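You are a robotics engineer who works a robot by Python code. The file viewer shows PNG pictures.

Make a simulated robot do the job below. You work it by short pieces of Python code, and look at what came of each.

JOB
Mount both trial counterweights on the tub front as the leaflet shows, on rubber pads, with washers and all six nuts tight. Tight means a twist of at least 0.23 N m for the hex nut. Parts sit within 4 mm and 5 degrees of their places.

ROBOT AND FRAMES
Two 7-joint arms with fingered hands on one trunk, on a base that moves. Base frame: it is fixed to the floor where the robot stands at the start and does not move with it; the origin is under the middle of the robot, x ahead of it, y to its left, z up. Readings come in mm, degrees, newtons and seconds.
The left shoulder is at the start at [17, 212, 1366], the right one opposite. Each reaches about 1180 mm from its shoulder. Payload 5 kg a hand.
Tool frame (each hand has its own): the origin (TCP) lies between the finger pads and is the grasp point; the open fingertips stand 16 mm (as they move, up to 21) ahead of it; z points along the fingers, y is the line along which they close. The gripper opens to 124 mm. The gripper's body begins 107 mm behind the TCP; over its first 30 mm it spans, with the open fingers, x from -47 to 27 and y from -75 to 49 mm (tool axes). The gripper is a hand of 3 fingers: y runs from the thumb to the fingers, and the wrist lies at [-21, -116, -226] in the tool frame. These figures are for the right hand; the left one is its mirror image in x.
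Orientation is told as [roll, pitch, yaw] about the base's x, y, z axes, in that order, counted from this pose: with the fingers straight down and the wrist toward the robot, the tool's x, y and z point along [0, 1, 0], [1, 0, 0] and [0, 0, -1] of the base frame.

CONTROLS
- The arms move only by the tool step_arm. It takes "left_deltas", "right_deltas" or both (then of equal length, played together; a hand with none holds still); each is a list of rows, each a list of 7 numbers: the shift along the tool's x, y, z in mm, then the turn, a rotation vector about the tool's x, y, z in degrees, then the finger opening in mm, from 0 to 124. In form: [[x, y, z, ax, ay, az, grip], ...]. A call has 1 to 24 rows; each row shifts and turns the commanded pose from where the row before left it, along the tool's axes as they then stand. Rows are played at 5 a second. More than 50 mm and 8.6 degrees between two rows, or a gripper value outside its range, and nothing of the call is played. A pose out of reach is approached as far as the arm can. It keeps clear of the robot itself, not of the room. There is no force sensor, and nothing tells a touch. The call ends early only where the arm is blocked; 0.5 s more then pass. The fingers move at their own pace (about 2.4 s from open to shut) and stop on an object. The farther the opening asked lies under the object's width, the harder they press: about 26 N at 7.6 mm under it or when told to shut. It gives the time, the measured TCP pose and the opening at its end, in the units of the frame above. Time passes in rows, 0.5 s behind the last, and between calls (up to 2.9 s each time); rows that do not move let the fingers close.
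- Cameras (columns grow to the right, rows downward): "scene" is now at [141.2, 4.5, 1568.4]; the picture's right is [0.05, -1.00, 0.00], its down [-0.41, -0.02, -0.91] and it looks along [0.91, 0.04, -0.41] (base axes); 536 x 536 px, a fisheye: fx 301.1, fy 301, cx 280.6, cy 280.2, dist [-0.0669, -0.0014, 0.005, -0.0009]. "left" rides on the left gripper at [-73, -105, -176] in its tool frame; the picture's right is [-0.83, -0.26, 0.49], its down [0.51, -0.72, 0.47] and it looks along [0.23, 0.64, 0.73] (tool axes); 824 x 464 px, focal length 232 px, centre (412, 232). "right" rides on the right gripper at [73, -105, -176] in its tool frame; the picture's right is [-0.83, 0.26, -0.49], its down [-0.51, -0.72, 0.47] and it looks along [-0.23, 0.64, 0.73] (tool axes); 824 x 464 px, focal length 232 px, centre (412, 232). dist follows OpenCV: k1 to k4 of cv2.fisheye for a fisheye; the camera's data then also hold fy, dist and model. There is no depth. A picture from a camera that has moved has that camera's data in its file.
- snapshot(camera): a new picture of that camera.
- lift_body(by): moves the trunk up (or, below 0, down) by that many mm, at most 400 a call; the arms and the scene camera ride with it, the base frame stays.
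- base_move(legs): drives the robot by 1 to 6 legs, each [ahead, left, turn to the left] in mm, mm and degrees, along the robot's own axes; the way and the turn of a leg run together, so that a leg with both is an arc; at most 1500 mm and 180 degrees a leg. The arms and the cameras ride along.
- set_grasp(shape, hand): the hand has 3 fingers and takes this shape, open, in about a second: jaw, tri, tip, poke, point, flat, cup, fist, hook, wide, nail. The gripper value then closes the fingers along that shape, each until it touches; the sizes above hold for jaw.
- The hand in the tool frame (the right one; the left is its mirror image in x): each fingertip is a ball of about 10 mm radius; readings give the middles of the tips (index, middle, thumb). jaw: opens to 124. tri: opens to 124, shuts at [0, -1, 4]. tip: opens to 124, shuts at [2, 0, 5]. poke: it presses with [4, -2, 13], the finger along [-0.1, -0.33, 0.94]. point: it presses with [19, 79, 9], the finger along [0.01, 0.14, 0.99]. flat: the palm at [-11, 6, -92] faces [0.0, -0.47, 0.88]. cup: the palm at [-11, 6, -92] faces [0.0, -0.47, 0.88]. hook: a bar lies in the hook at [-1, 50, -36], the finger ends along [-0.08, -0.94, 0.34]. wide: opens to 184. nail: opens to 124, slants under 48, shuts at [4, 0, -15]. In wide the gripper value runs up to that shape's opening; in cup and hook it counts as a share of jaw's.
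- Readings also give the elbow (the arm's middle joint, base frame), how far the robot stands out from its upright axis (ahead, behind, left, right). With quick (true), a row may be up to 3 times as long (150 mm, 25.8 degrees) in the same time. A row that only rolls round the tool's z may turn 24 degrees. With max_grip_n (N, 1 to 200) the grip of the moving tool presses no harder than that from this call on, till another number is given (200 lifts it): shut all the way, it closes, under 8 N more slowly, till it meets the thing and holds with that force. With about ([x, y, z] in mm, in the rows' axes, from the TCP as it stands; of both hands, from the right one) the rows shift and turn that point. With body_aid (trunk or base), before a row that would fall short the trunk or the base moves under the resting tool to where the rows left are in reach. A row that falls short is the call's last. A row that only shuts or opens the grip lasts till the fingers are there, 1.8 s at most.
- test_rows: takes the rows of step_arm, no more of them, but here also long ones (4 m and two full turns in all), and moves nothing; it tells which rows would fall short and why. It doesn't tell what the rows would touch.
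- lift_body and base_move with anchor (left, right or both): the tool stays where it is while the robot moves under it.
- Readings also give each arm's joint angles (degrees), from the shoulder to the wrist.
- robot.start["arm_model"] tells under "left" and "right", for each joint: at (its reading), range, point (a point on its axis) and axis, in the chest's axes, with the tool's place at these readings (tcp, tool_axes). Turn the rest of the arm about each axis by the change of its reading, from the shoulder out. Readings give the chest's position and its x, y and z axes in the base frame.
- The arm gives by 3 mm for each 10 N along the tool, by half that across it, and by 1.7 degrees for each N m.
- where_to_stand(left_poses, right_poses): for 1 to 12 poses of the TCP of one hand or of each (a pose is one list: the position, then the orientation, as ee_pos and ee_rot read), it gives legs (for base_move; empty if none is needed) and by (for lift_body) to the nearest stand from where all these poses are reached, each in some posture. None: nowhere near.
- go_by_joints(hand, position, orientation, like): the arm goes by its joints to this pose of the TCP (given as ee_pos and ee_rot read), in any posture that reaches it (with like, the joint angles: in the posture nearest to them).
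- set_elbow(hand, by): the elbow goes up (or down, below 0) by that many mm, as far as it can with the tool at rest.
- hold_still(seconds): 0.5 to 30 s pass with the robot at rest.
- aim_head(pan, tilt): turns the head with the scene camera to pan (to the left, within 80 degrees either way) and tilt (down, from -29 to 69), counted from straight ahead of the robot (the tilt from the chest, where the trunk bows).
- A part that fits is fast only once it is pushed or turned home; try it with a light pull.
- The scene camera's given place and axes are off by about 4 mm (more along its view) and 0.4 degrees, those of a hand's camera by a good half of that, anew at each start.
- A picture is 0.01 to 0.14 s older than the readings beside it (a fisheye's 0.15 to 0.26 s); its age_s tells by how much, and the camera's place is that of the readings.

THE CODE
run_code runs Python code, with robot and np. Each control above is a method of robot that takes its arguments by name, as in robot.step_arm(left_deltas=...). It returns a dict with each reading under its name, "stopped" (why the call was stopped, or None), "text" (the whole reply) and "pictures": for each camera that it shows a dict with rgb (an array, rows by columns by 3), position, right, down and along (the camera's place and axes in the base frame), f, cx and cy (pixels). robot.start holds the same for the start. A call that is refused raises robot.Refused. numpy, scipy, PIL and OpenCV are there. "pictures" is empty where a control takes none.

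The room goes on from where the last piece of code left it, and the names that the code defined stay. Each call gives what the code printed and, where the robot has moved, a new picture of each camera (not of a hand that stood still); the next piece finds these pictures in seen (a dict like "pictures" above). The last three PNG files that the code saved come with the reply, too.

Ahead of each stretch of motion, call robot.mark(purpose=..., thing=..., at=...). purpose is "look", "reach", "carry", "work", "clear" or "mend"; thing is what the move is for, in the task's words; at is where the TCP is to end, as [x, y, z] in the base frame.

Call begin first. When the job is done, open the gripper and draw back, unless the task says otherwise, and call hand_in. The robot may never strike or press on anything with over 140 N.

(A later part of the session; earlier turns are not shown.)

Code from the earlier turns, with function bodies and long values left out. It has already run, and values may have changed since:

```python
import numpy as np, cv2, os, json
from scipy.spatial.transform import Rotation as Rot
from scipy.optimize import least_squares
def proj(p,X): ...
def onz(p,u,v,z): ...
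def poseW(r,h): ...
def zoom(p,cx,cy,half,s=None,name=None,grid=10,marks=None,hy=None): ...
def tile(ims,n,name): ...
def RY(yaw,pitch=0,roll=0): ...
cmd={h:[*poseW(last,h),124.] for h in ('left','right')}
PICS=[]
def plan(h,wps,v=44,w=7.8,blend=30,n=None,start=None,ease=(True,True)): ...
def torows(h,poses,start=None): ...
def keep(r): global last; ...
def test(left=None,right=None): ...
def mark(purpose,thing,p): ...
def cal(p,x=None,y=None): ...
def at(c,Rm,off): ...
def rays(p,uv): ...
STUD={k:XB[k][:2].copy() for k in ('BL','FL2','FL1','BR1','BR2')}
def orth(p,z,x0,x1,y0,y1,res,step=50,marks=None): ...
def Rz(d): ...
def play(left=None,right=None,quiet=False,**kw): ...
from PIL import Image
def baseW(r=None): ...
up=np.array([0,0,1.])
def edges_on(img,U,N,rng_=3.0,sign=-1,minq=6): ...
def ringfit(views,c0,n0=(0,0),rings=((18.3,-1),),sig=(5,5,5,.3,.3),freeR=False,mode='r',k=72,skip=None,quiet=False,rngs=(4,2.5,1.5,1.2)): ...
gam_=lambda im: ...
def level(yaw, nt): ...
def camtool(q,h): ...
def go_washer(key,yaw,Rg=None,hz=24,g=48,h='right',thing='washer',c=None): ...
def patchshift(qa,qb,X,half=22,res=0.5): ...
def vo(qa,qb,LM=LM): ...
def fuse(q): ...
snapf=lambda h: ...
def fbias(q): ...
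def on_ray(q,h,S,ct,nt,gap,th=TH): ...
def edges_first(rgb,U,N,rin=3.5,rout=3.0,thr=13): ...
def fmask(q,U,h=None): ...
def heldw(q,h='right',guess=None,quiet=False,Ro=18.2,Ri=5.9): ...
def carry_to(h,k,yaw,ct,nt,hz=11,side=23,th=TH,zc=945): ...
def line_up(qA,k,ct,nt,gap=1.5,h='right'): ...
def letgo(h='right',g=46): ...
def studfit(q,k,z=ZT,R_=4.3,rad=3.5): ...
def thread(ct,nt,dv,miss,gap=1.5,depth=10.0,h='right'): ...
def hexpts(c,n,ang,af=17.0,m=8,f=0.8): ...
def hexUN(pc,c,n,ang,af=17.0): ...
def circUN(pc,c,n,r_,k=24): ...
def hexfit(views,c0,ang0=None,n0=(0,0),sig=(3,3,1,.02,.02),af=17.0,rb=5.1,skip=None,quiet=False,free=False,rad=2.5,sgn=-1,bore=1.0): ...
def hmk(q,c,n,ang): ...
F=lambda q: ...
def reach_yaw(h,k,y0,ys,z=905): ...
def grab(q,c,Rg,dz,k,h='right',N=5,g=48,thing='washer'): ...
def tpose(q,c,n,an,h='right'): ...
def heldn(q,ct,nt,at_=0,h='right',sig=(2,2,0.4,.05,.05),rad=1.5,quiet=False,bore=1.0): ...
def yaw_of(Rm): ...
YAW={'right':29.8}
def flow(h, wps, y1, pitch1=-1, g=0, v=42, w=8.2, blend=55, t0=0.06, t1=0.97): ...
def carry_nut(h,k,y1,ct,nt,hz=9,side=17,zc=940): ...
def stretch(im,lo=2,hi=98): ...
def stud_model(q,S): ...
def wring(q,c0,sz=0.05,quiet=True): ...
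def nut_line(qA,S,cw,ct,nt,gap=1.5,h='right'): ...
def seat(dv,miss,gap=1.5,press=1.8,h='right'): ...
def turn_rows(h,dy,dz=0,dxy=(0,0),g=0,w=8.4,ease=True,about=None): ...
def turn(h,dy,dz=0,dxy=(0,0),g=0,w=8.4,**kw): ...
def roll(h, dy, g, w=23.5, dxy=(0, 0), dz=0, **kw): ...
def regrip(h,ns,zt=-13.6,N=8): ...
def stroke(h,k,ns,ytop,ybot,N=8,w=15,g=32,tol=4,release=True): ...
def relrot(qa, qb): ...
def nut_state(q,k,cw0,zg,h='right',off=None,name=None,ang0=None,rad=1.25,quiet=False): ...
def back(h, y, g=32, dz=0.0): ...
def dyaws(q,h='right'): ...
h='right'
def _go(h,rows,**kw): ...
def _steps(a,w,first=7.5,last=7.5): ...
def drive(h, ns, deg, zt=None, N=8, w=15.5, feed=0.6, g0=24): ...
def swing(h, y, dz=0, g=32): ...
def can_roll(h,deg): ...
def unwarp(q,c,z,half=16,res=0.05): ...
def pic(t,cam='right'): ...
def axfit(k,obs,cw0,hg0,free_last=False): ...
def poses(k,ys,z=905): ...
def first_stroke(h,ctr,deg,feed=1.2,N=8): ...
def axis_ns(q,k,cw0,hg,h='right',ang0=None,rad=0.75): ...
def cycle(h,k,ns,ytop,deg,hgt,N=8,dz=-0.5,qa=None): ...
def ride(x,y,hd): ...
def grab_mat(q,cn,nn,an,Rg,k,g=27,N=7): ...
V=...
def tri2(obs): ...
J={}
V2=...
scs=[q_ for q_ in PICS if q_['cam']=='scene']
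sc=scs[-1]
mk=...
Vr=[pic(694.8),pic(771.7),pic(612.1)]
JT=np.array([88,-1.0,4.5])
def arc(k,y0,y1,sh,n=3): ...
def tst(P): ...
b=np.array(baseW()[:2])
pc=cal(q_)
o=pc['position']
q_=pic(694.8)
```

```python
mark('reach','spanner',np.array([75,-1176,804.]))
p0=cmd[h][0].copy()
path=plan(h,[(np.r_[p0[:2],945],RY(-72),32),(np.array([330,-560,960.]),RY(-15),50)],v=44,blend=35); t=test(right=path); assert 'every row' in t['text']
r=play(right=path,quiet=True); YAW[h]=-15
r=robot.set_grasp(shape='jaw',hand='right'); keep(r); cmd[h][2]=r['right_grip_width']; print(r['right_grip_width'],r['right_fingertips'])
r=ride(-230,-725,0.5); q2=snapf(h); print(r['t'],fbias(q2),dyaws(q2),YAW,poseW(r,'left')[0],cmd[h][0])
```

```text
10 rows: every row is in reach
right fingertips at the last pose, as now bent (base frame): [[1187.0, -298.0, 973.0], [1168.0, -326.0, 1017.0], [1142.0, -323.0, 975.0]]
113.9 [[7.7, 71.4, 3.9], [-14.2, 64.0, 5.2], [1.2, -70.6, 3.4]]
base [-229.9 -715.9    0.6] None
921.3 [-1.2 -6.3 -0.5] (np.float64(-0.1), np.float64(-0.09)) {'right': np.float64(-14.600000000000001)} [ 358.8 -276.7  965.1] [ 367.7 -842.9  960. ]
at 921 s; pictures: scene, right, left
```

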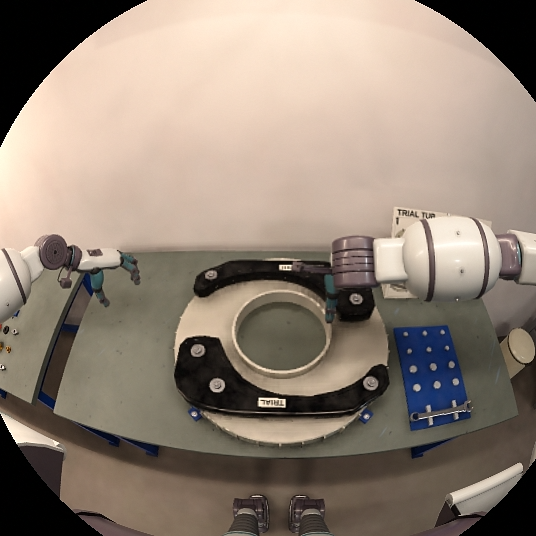

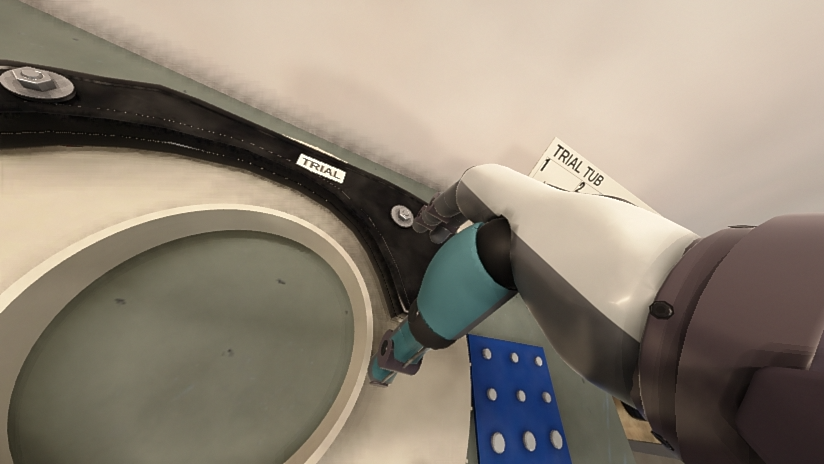

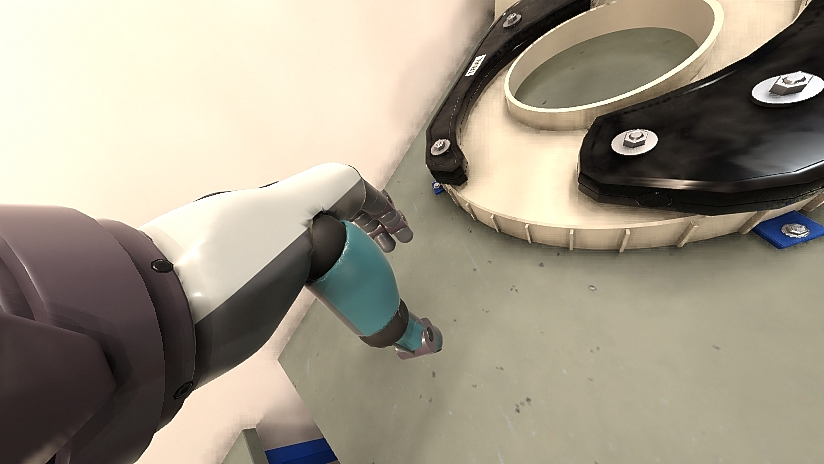

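```python
cmd[h][0]=cmd[h][0]+[-0.5,-5.5,0]
def glide(h,wps,y1,R1=None,g=(0,0),v=44,w=8.2,blend=55,pt=(0,0,0),t0=0.0,t1=0.97,ramp=0.13):
    # the tool point pt runs along wps; the yaw goes (unwrapped) to y1, the lean to that of R1, the grip from g[0] to g[1]
    pt=np.array(pt,float); p0,R_0=cmd[h][0],cmd[h][1]; y0=YAW[h]; tilt0=Rz(-y0)@R_0; tilt1=RY(0) if R1 is None else Rz(-y1)@R1
    W_=[(np.array(x,float),np.eye(3),0) for x in wps]; st=[p0+R_0@pt,np.eye(3),0]
    n=max(len(plan(None,W_,v=v,blend=blend,start=st)),int(np.ceil(abs(y1-y0)/w/0.85)),3)
    while True:
        P=plan(None,W_,blend=blend,start=st,n=n); u=(np.arange(n)+.5)/n; sp=np.clip(np.minimum(u-t0,t1-u+.03)/ramp,0.0,1); s=np.cumsum(sp)/sp.sum(); out=[]
        for (c,_,_),f in zip(P,s):
            Rm=Rz(y0+(y1-y0)*f)@tilt0@Rot.from_rotvec(Rot.from_matrix(tilt0.T@tilt1).as_rotvec()*f).as_matrix(); out.append([at(c,Rm,pt),Rm,g[0]+(g[1]-g[0])*min(1,f*1.5)])
        rows=np.array(torows(h,out))
        if np.linalg.norm(rows[:,3:6],axis=1).max()<8.55 and np.linalg.norm(rows[:,:3],axis=1).max()<49.5: return out
        n+=1
YS=179.2; GS=np.array([74.8,-1176,804.0])
path=glide(h,[[260,-1060,955],GS+[8,12,85],GS+[0,0,27]],YS,g=(110,44)); t=test(right=path); assert 'every row' in t['text']
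r=play(right=path,quiet=True); YAW[h]=YS; q=snapf(h); QG=[q]; print(r['t'],r['right_grip_width'],r['right_fingertips'],fbias(q),dyaws(q))
Image.fromarray(gam_(orth(q,802.3,40,110,-1290,-1140,0.1,step=10,marks=[J[n_][:2] for n_ in J]+[GS[:2]]))).save('a.png')
```

```text
28 rows: every row is in reach
right fingertips at the last pose, as now bent (base frame): [[1329.0, -996.0, 823.0], [1312.0, -978.0, 822.0], [1433.0, -898.0, 826.0]]
928.1 44.0 [[8.3, 31.4, 5.4], [-16.2, 31.3, 4.8], [-0.2, -32.8, 2.9]] [-0.4  0.5 -3.7] (np.float64(-0.37), np.float64(-0.4))
at 928 s; pictures: scene, right, a.png
```

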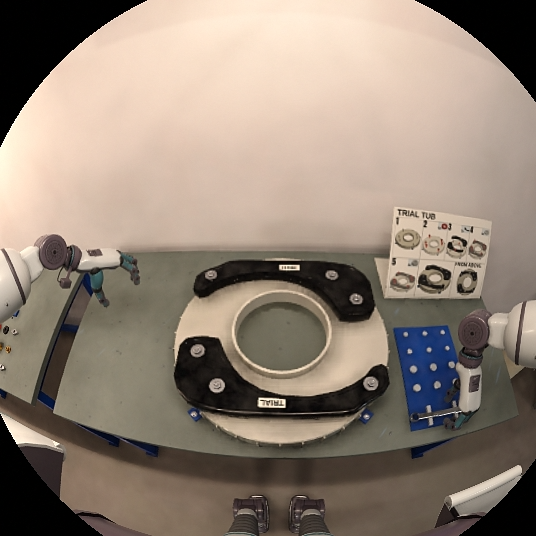

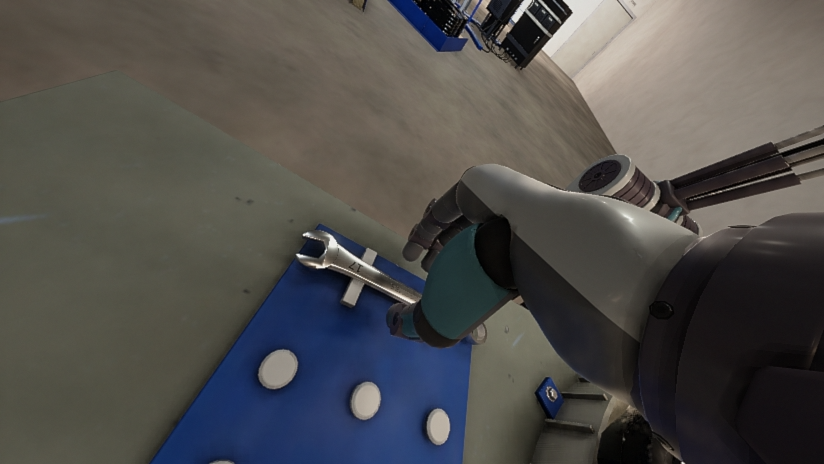

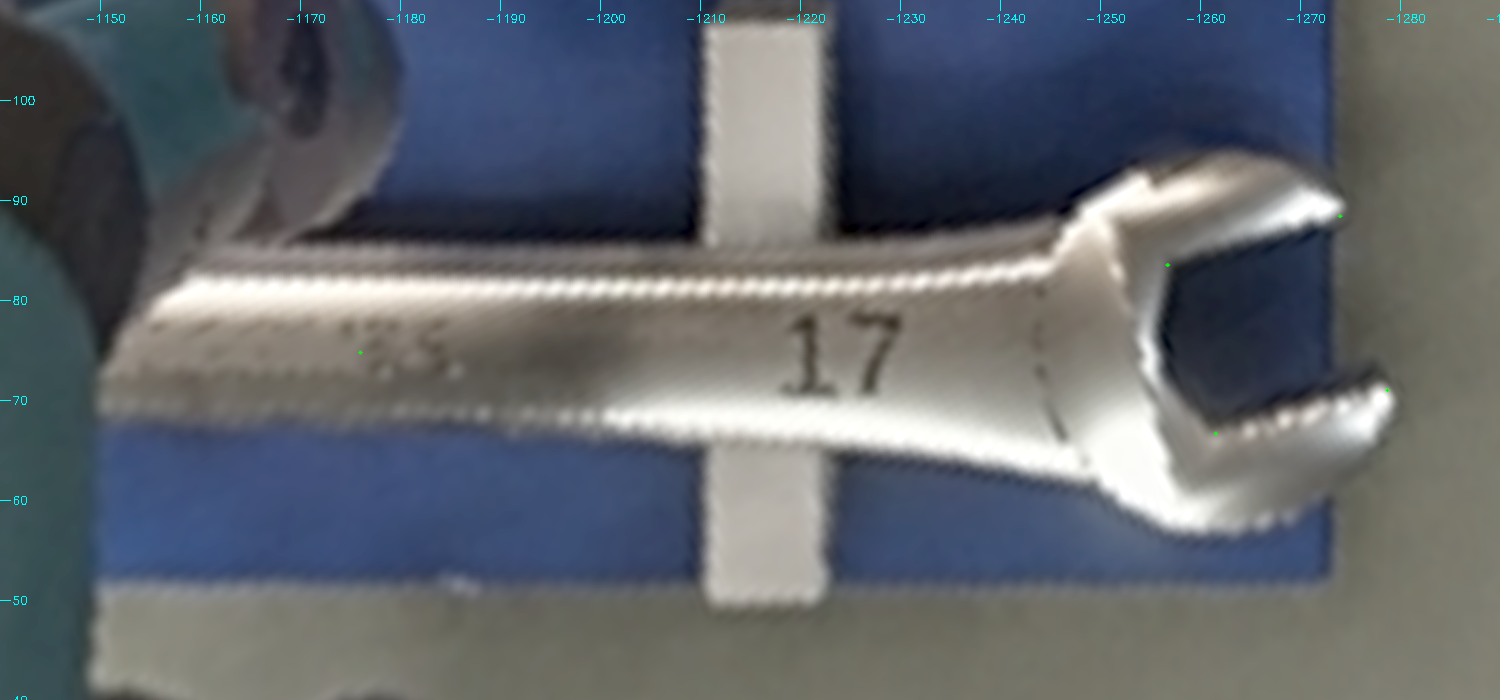

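```python
Rs=cmd[h][1]; GS=np.array([75.0,-1176,804.0]); gl=GS-np.array([-0.4,0.5,-3.0])
r=play(right=plan(h,[(gl,Rs,36)],n=4),quiet=True); q=snapf(h); QG.append(q); p,Rm=poseW(q['read'],h)
print(r['right_grip_width'],r['right_fingertips'],fbias(q),p,np.round(Rm[:2,2]*57.3,2))
Image.fromarray(gam_(orth(q,802.3,40,110,-1290,-1140,0.1,step=10,marks=[J[n_][:2] for n_ in J]+[GS[:2]]))).save('a.png')
Image.fromarray(gam_(zoom(q,380,260,90,8,grid=20,hy=60))).save('b.png')
```

```text
35.3 [[7.7, 26.0, 3.8], [-14.9, 27.0, 5.7], [-0.1, -26.0, 2.7]] [ 0.1 -1.8 -3.5] [   75.5 -1178.3   803.5] [0.1 0.3]
at 929 s; pictures: scene, right, a.png, b.png
```

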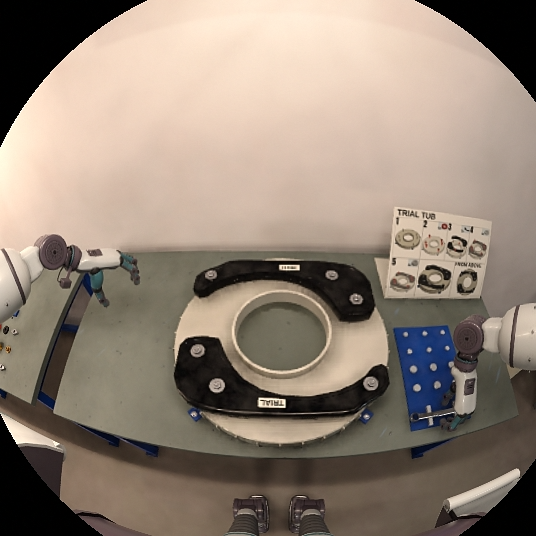

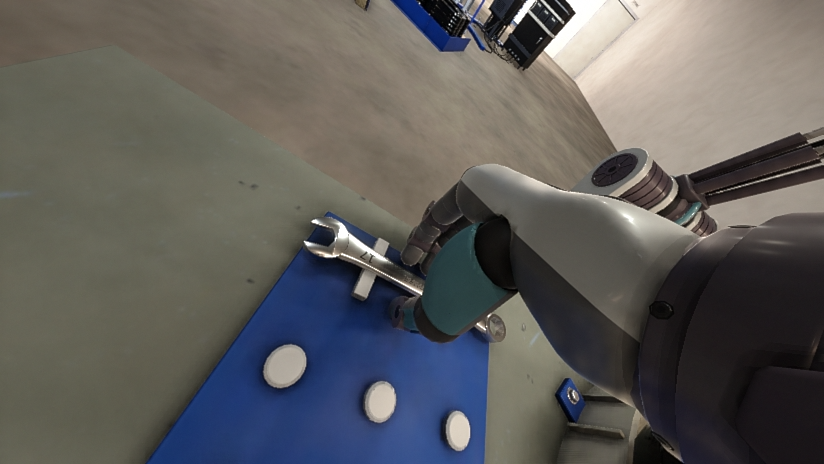

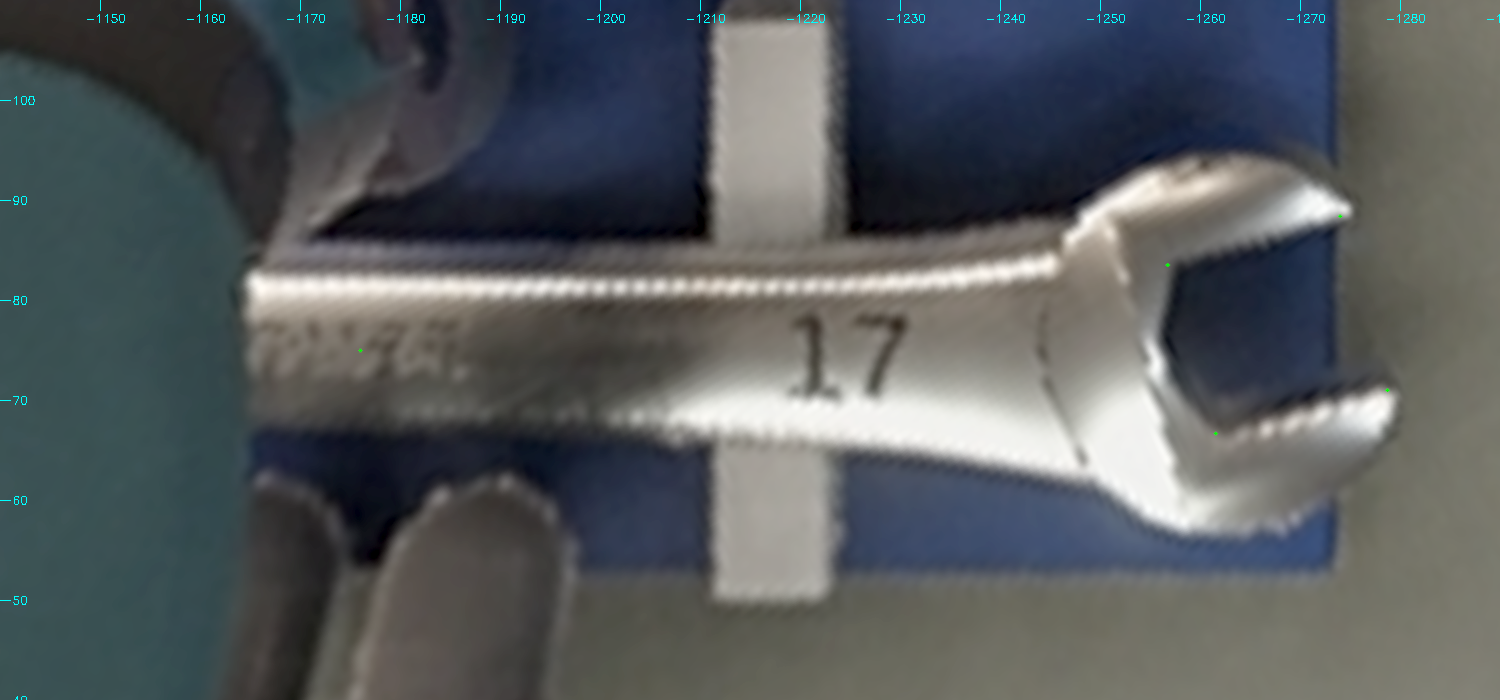

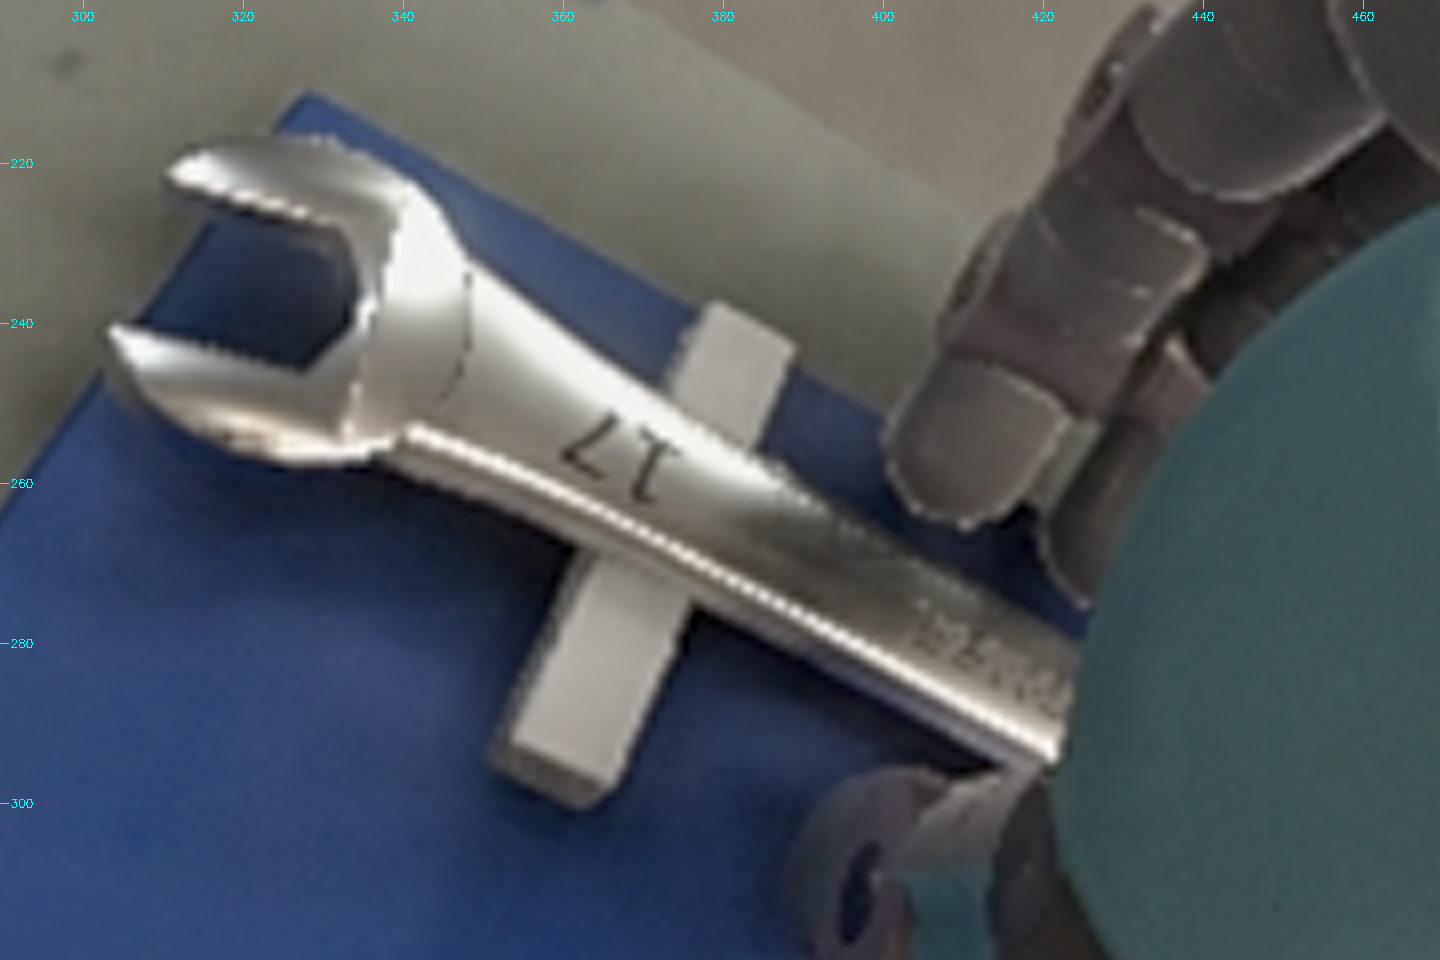

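```python
r=play(right=[[gl,Rs,0]],max_grip_n=22,quiet=True); print(r['right_grip_width'],r['right_fingertips']); qg=snapf(h); QG.append(qg); GL0=(gl.copy(),Rs.copy(),poseW(qg['read'],h))
assert 9<r['right_grip_width']<19
mark('carry','spanner',at(np.r_[STUD['FR'],896.5],RY(154),JT))
r=play(right=[[gl+[0,0,z],Rs,0] for z in (3,10,20,32,42)],quiet=True); print(r['right_grip_width'],r['right_fingertips']); ql=snapf(h); QG.append(ql)
tile([gam_(zoom(q_,410,280,115,4,grid=20,hy=75)) for q_ in (QG[1],qg,ql)],2,'a.png')
tile([gam_(zoom(q_,326,238,28,10)) for q_ in (QG[1],qg,ql)]+[gam_(zoom(q_,490,326,28,10)) for q_ in (QG[1],qg,ql)],3,'b.png')
```

```text
11.7 [[10.4, 12.5, 5.7], [-15.1, 15.4, 4.7], [-0.4, -17.8, 3.6]]
11.5 [[10.2, 13.8, 4.6], [-15.5, 14.4, 4.4], [-0.4, -17.8, 3.6]]
at 932 s; pictures: scene, right, a.png, b.png
```

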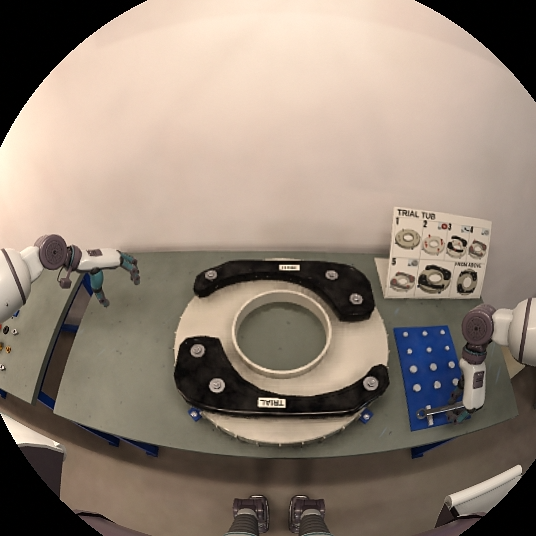

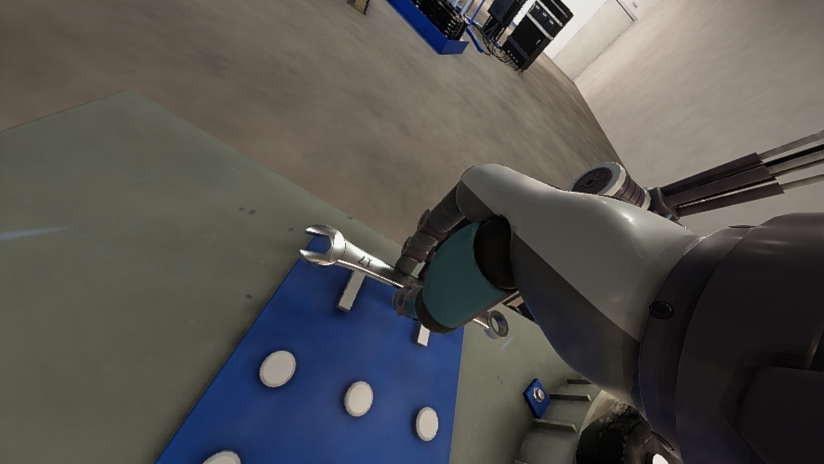

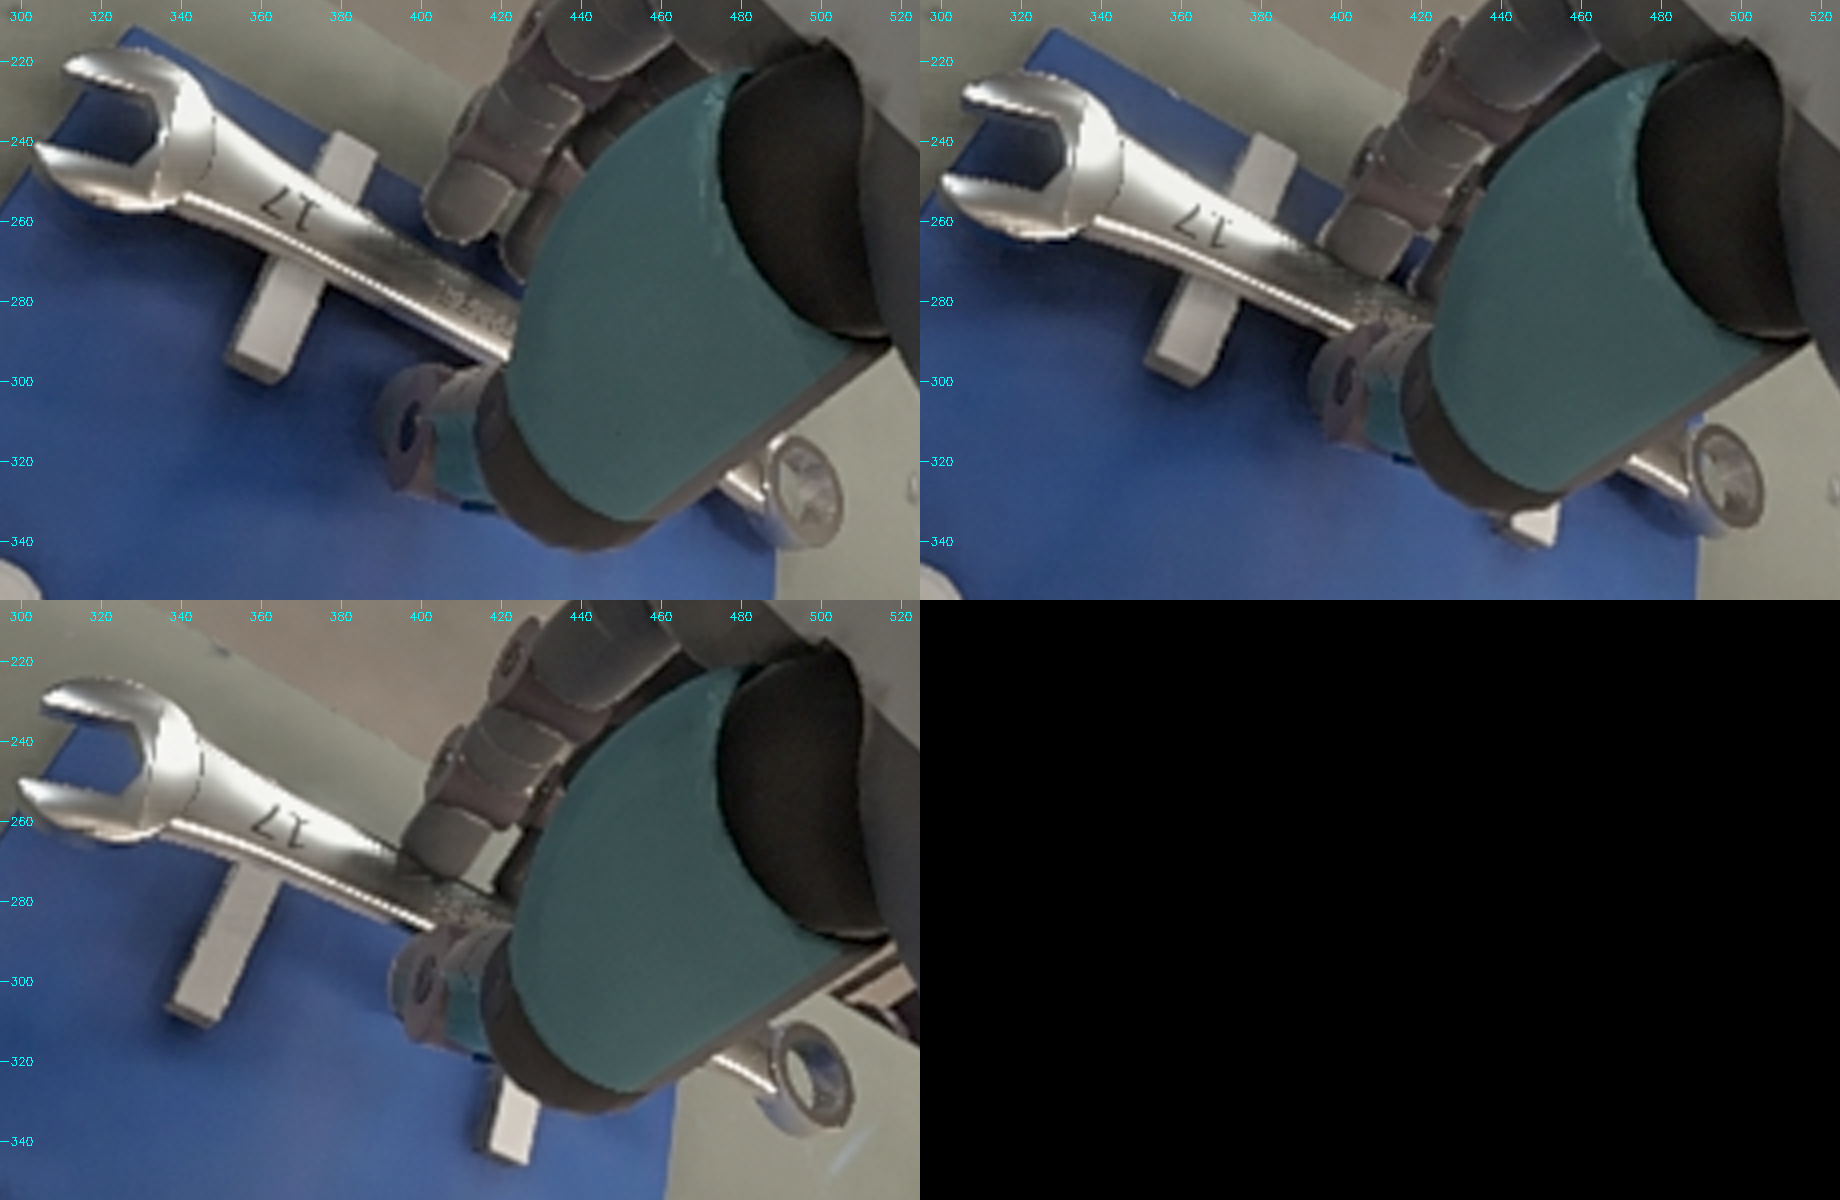

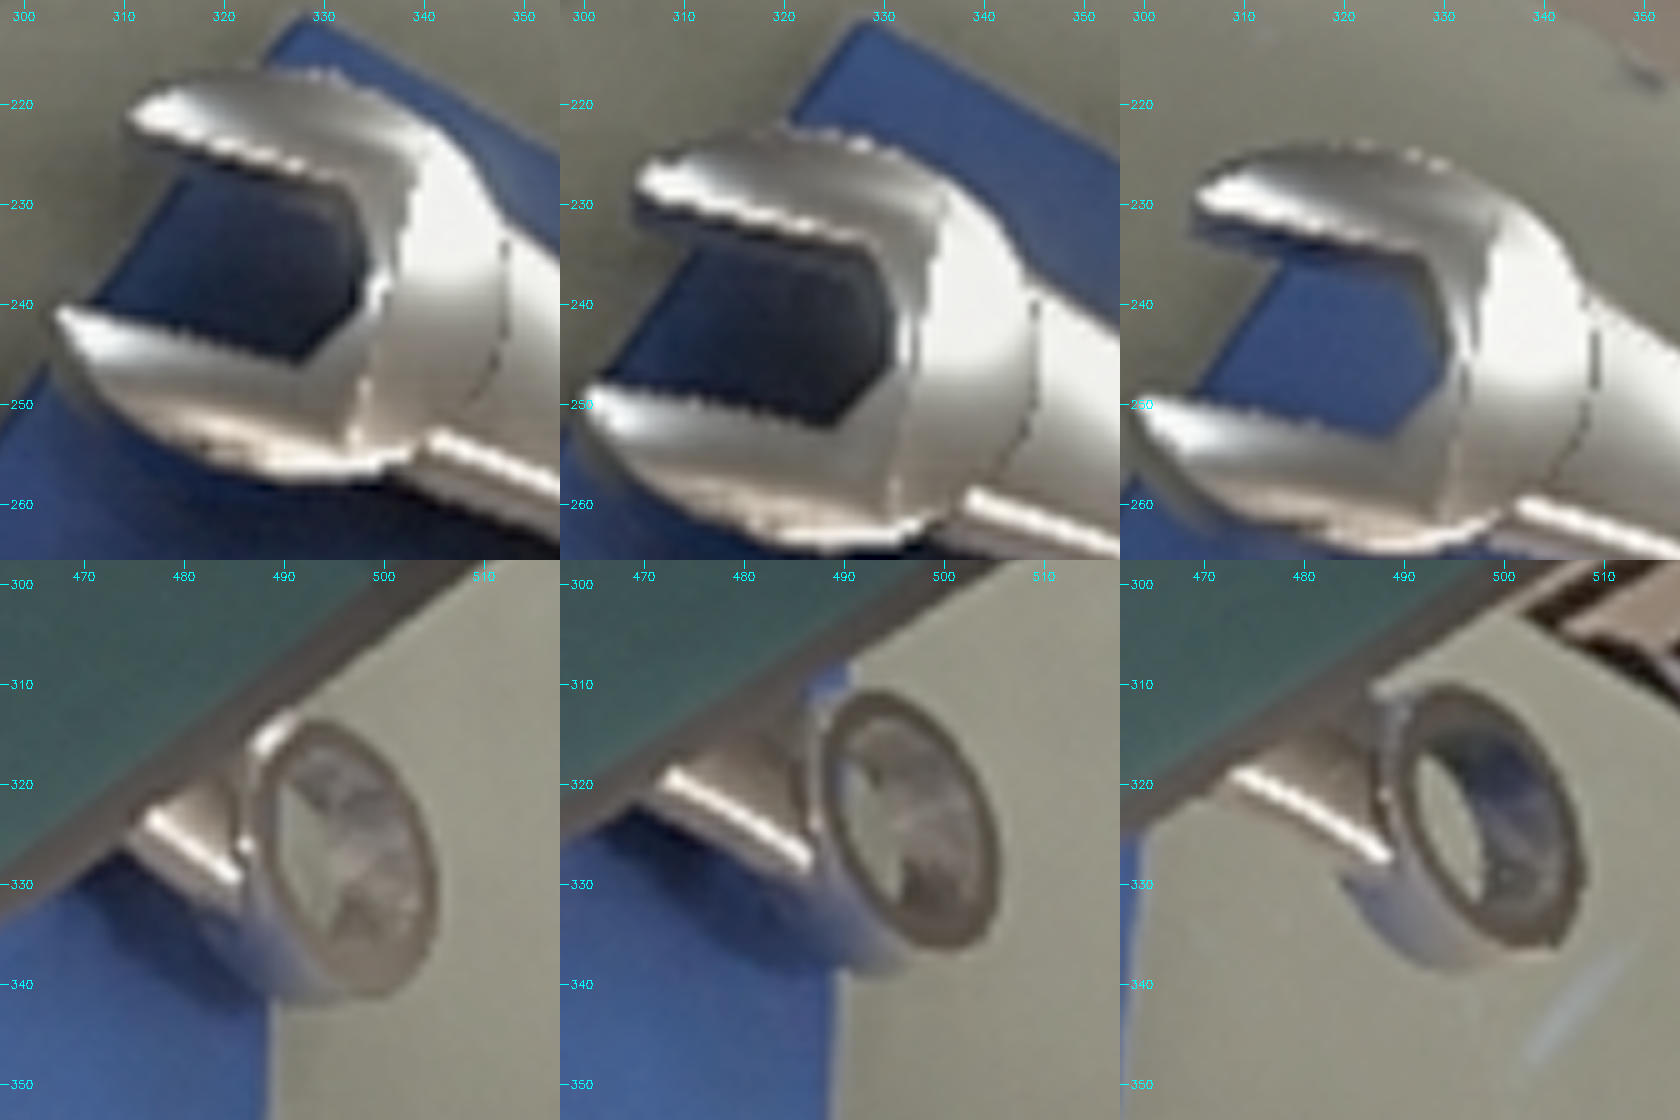

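```python
q=QG[1]; ZH=802.8
px={'A':(310.4,221.8),'C':(332.2,228.3),'B':(303.2,240.3),'D':(327.7,246.2),'V':(335.3,237.6),'ring':(496.4,327.0),'Abot':(310.2,225.5)}
Wp={n_:onz(cal(q),*u,ZH) for n_,u in px.items()}; print({n_:np.round(v,1).tolist() for n_,v in Wp.items()})
# thickness of the head, from the early side view
pc=cal(V[5]); o=pc['position']
for top,bot in (((149.3,188.7),(151.5,196.3)),((193.5,192.0),(196,199))):
    X=onz(pc,*top,ZH); d=rays(pc,np.array([bot],float))[0]; t=((X-o)[:2]@d[:2])/(d[:2]@d[:2]); print('thick',X[2]-(o+d*t)[2],np.linalg.norm((o+d*t-X)[:2]))
tile([gam_(orth(q_,ZH,50,100,-1285,-1235,0.06,step=5)) for q_ in (QG[1],V[4])],2,'a.png')
tile([gam_(orth(q_,804.3,55,95,-1095,-1055,0.07,step=5)) for q_ in (QG[1],V2[5],V[4])],3,'b.png')
```

```text
{'A': [71.6, -1279.2, 802.8], 'C': [66.9, -1262.0, 802.8], 'B': [89.1, -1275.2, 802.8], 'D': [83.8, -1257.3, 802.8], 'V': [73.4, -1255.8, 802.8], 'ring': [75.3, -1073.1, 802.8], 'Abot': [74.7, -1277.6, 802.8]}
thick 6.538705687884203 0.604140267831107
thick 6.876418931278522 0.1911093364186481
at 932 s; pictures: a.png, b.png
```

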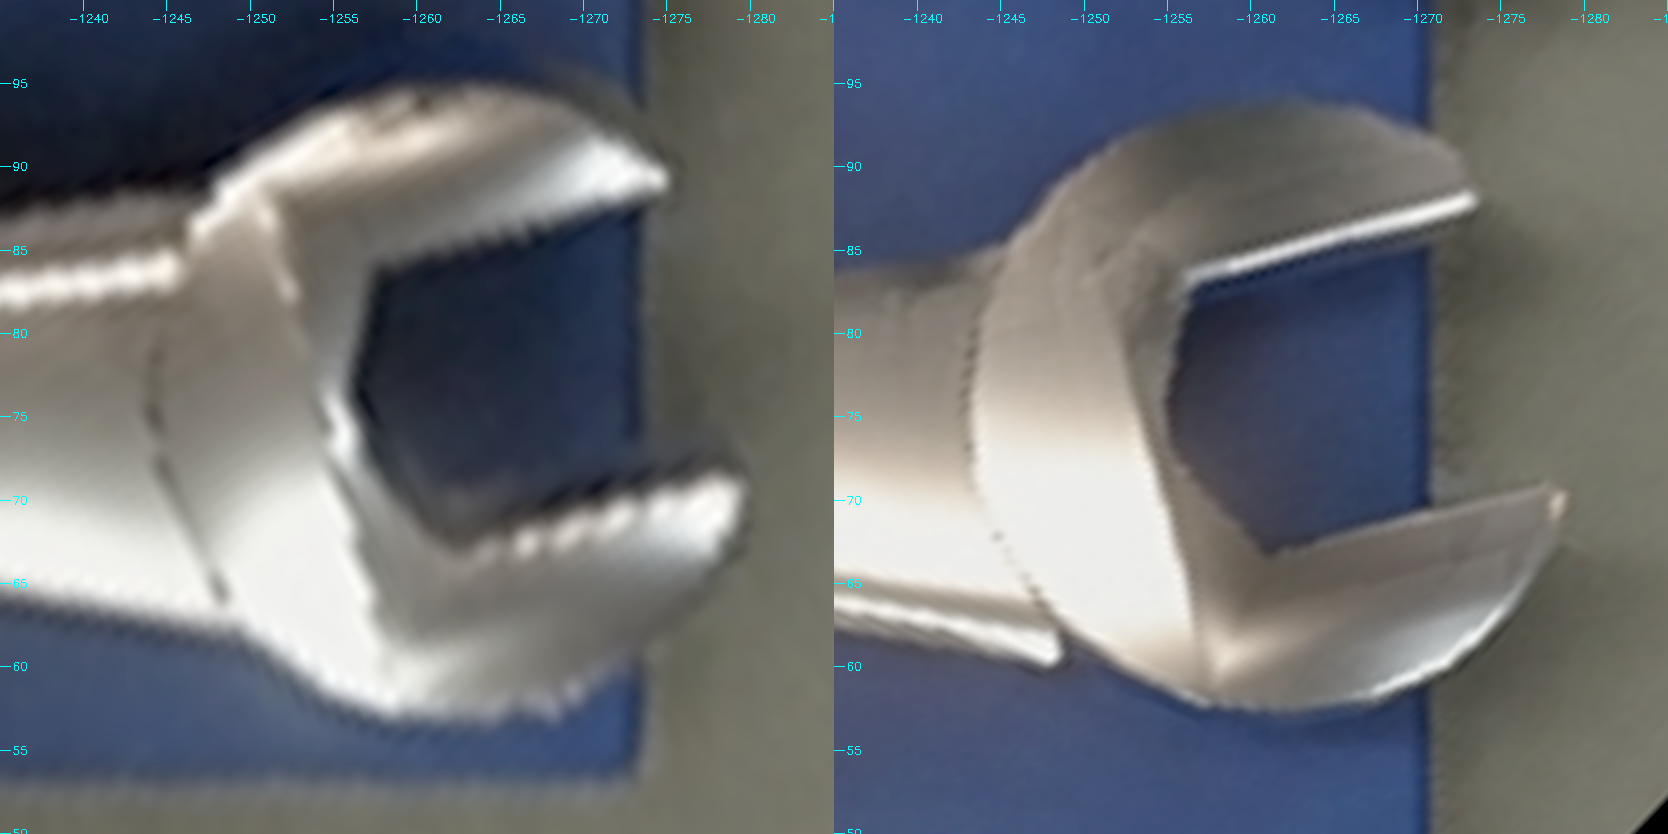

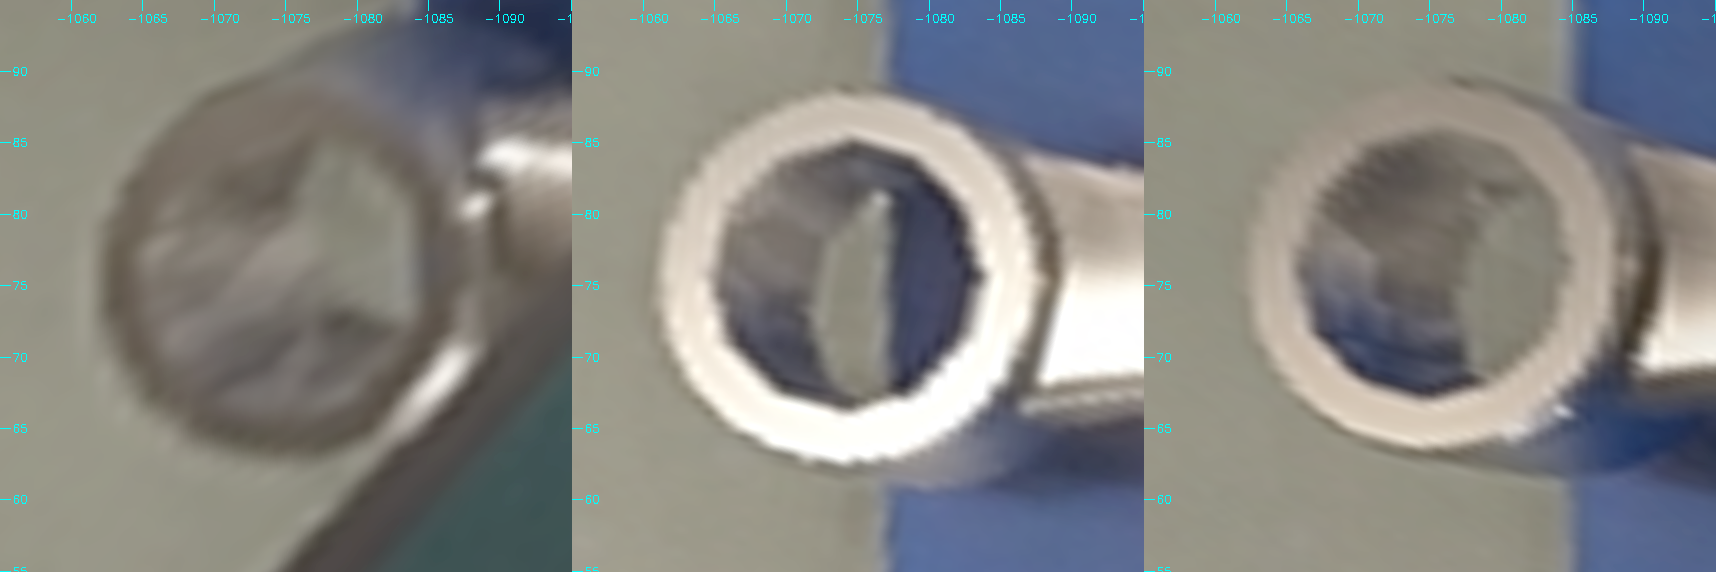

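```python
GAP=8.78; HT=6.9
def _seg(a,b,n): return np.linspace(a,b,n)
def _arc(c,R_,a0,a1,n,z=0): a=np.radians(np.linspace(a0,a1,n)); return np.c_[c[0]+R_*np.cos(a),c[1]+R_*np.sin(a),np.full(n,z)]
# spanner frame: u along the jaw, v = z x u (toward the thumb), z up, origin on the head's top face at the nut's centre
SPC={'near':_seg([-3.5,GAP,0],[11.5,GAP,0],12),'far':_seg([-3.5,-GAP,0],[11.5,-GAP,0],12),'arc':_arc((-2.2,0),18.6,-45,-135,14),'thr':_seg([-5.6,7.4,0],[-8.4,2.2,0],5),'ring':_arc((-183.5,48.2),12.9,150,300,16,1.5)}
SPO=np.array([[12.9,GAP,0],[-4.9,GAP,0],[-9.3,0,0],[-4.9,-GAP,0],[12.9,-GAP,0],[12.9,-GAP,-HT],[-4.9,-GAP,-HT]])
u0=np.array([0.259,-0.966,0]); RS0=np.c_[u0,np.cross(up,u0),up]; JS0=np.array([76.6,-1264.4,802.8]); GP=(np.array([75.3,-1178.3,799.6])-JS0)@RS0
def sp_world(q,T): p,Rm=poseW(q['read'],'right'); return p+Rm@T[0],Rm@T[1]
def sp_fit(q,T0,sig=(3,3,1.5),sa=(3,1.5,3),use=('near','far','arc','thr','ring'),rngs=(3,2,1.2,1.0),quiet=False,gz=3.9):
    pc=cal(q); img=np.log(q['rgb'].astype(float).mean(-1)+25)*100; x=np.zeros(6)
    def TT(x): return T0[0]+x[:3],Rot.from_rotvec(x[3:],degrees=True).as_matrix()@T0[1]
    def UN(x,nm):
        c,Rw=sp_world(q,TT(x)); U=proj(pc,c+SPC[nm]@Rw.T); D=np.gradient(U,axis=0); N=np.c_[D[:,1],-D[:,0]]; return U,N/np.linalg.norm(N,axis=1)[:,None]
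    for rg in rngs:
        E=[]
        for nm in use:
            U,N=UN(x,nm); P,ok=edges_on(img,U,N,rg,0,minq=6); E.append((nm,P,N,ok))
        Ef=lambda x:np.concatenate([((UN(x,nm)[0]-P)*N).sum(1)[ok] for nm,P,N,ok in E])
        def res(x):
            e=Ef(x); c,Rt=TT(x); g=c+Rt@GP
            return np.r_[np.sign(e)*np.sqrt(np.log1p((e/0.35)**2))*0.6,x[:3]/sig,x[3:]/sa,(g[2]-gz)/0.6]
        x=least_squares(res,x).x
    T=TT(x); e=Ef(x)
    if not quiet: print('jaw in tool',np.round(T[0],2).tolist(),'axis',round(np.degrees(np.arctan2(T[1][1,0],T[1][0,0])),2),'normal',np.round(np.degrees(T[1][:2,2]),1).tolist(),'grip',np.round(T[0]+T[1]@GP,1).tolist(),'inl',(abs(e)<0.4).sum(),'/',len(e))
    return T
def sp_marks(q,T): c,Rw=sp_world(q,T); return proj(cal(q),c+np.vstack([SPO]+[SPC[n_][::2] for n_ in SPC])@Rw.T)
p,Rm=poseW(QG[1]['read'],h); T00=((JS0-p)@Rm,Rm.T@RS0); print(T00[0],T00[0]+T00[1]@GP)
Ta=sp_fit(QG[1],T00)
Q=Rot.from_rotvec([0,0,-4.2],degrees=True).as_matrix(); Tb=sp_fit(qg,(Q@Ta[0]+[0,-0.7,0],Q@Ta[1]),rngs=(4,3,2,1.2,1)); TS=sp_fit(ql,Tb)
tile([gam_(zoom(q_,322,242,28,10,marks=sp_marks(q_,T_))) for q_,T_ in ((QG[1],Ta),(qg,Tb),(ql,TS))]+[gam_(zoom(q_,490,326,28,10,marks=sp_marks(q_,T_))) for q_,T_ in ((QG[1],Ta),(qg,Tb),(ql,TS))],3,'a.png')
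```

```text
[86.1 -2.3  0.2] [-0.   0.2  3.9]
jaw in tool [86.12, -2.21, 0.39] axis -15.65 normal [-0.3, -1.5] grip [0.0, 0.1, 4.0] inl 54 / 59
jaw in tool [85.67, -8.85, 0.48] axis -18.71 normal [-0.2, 0.2] grip [-0.2, -2.0, 4.0] inl 48 / 58
jaw in tool [85.36, -9.29, 1.73] axis -18.93 normal [1.0, 2.0] grip [-0.5, -2.2, 3.7] inl 54 / 59
at 932 s; pictures: a.png
```

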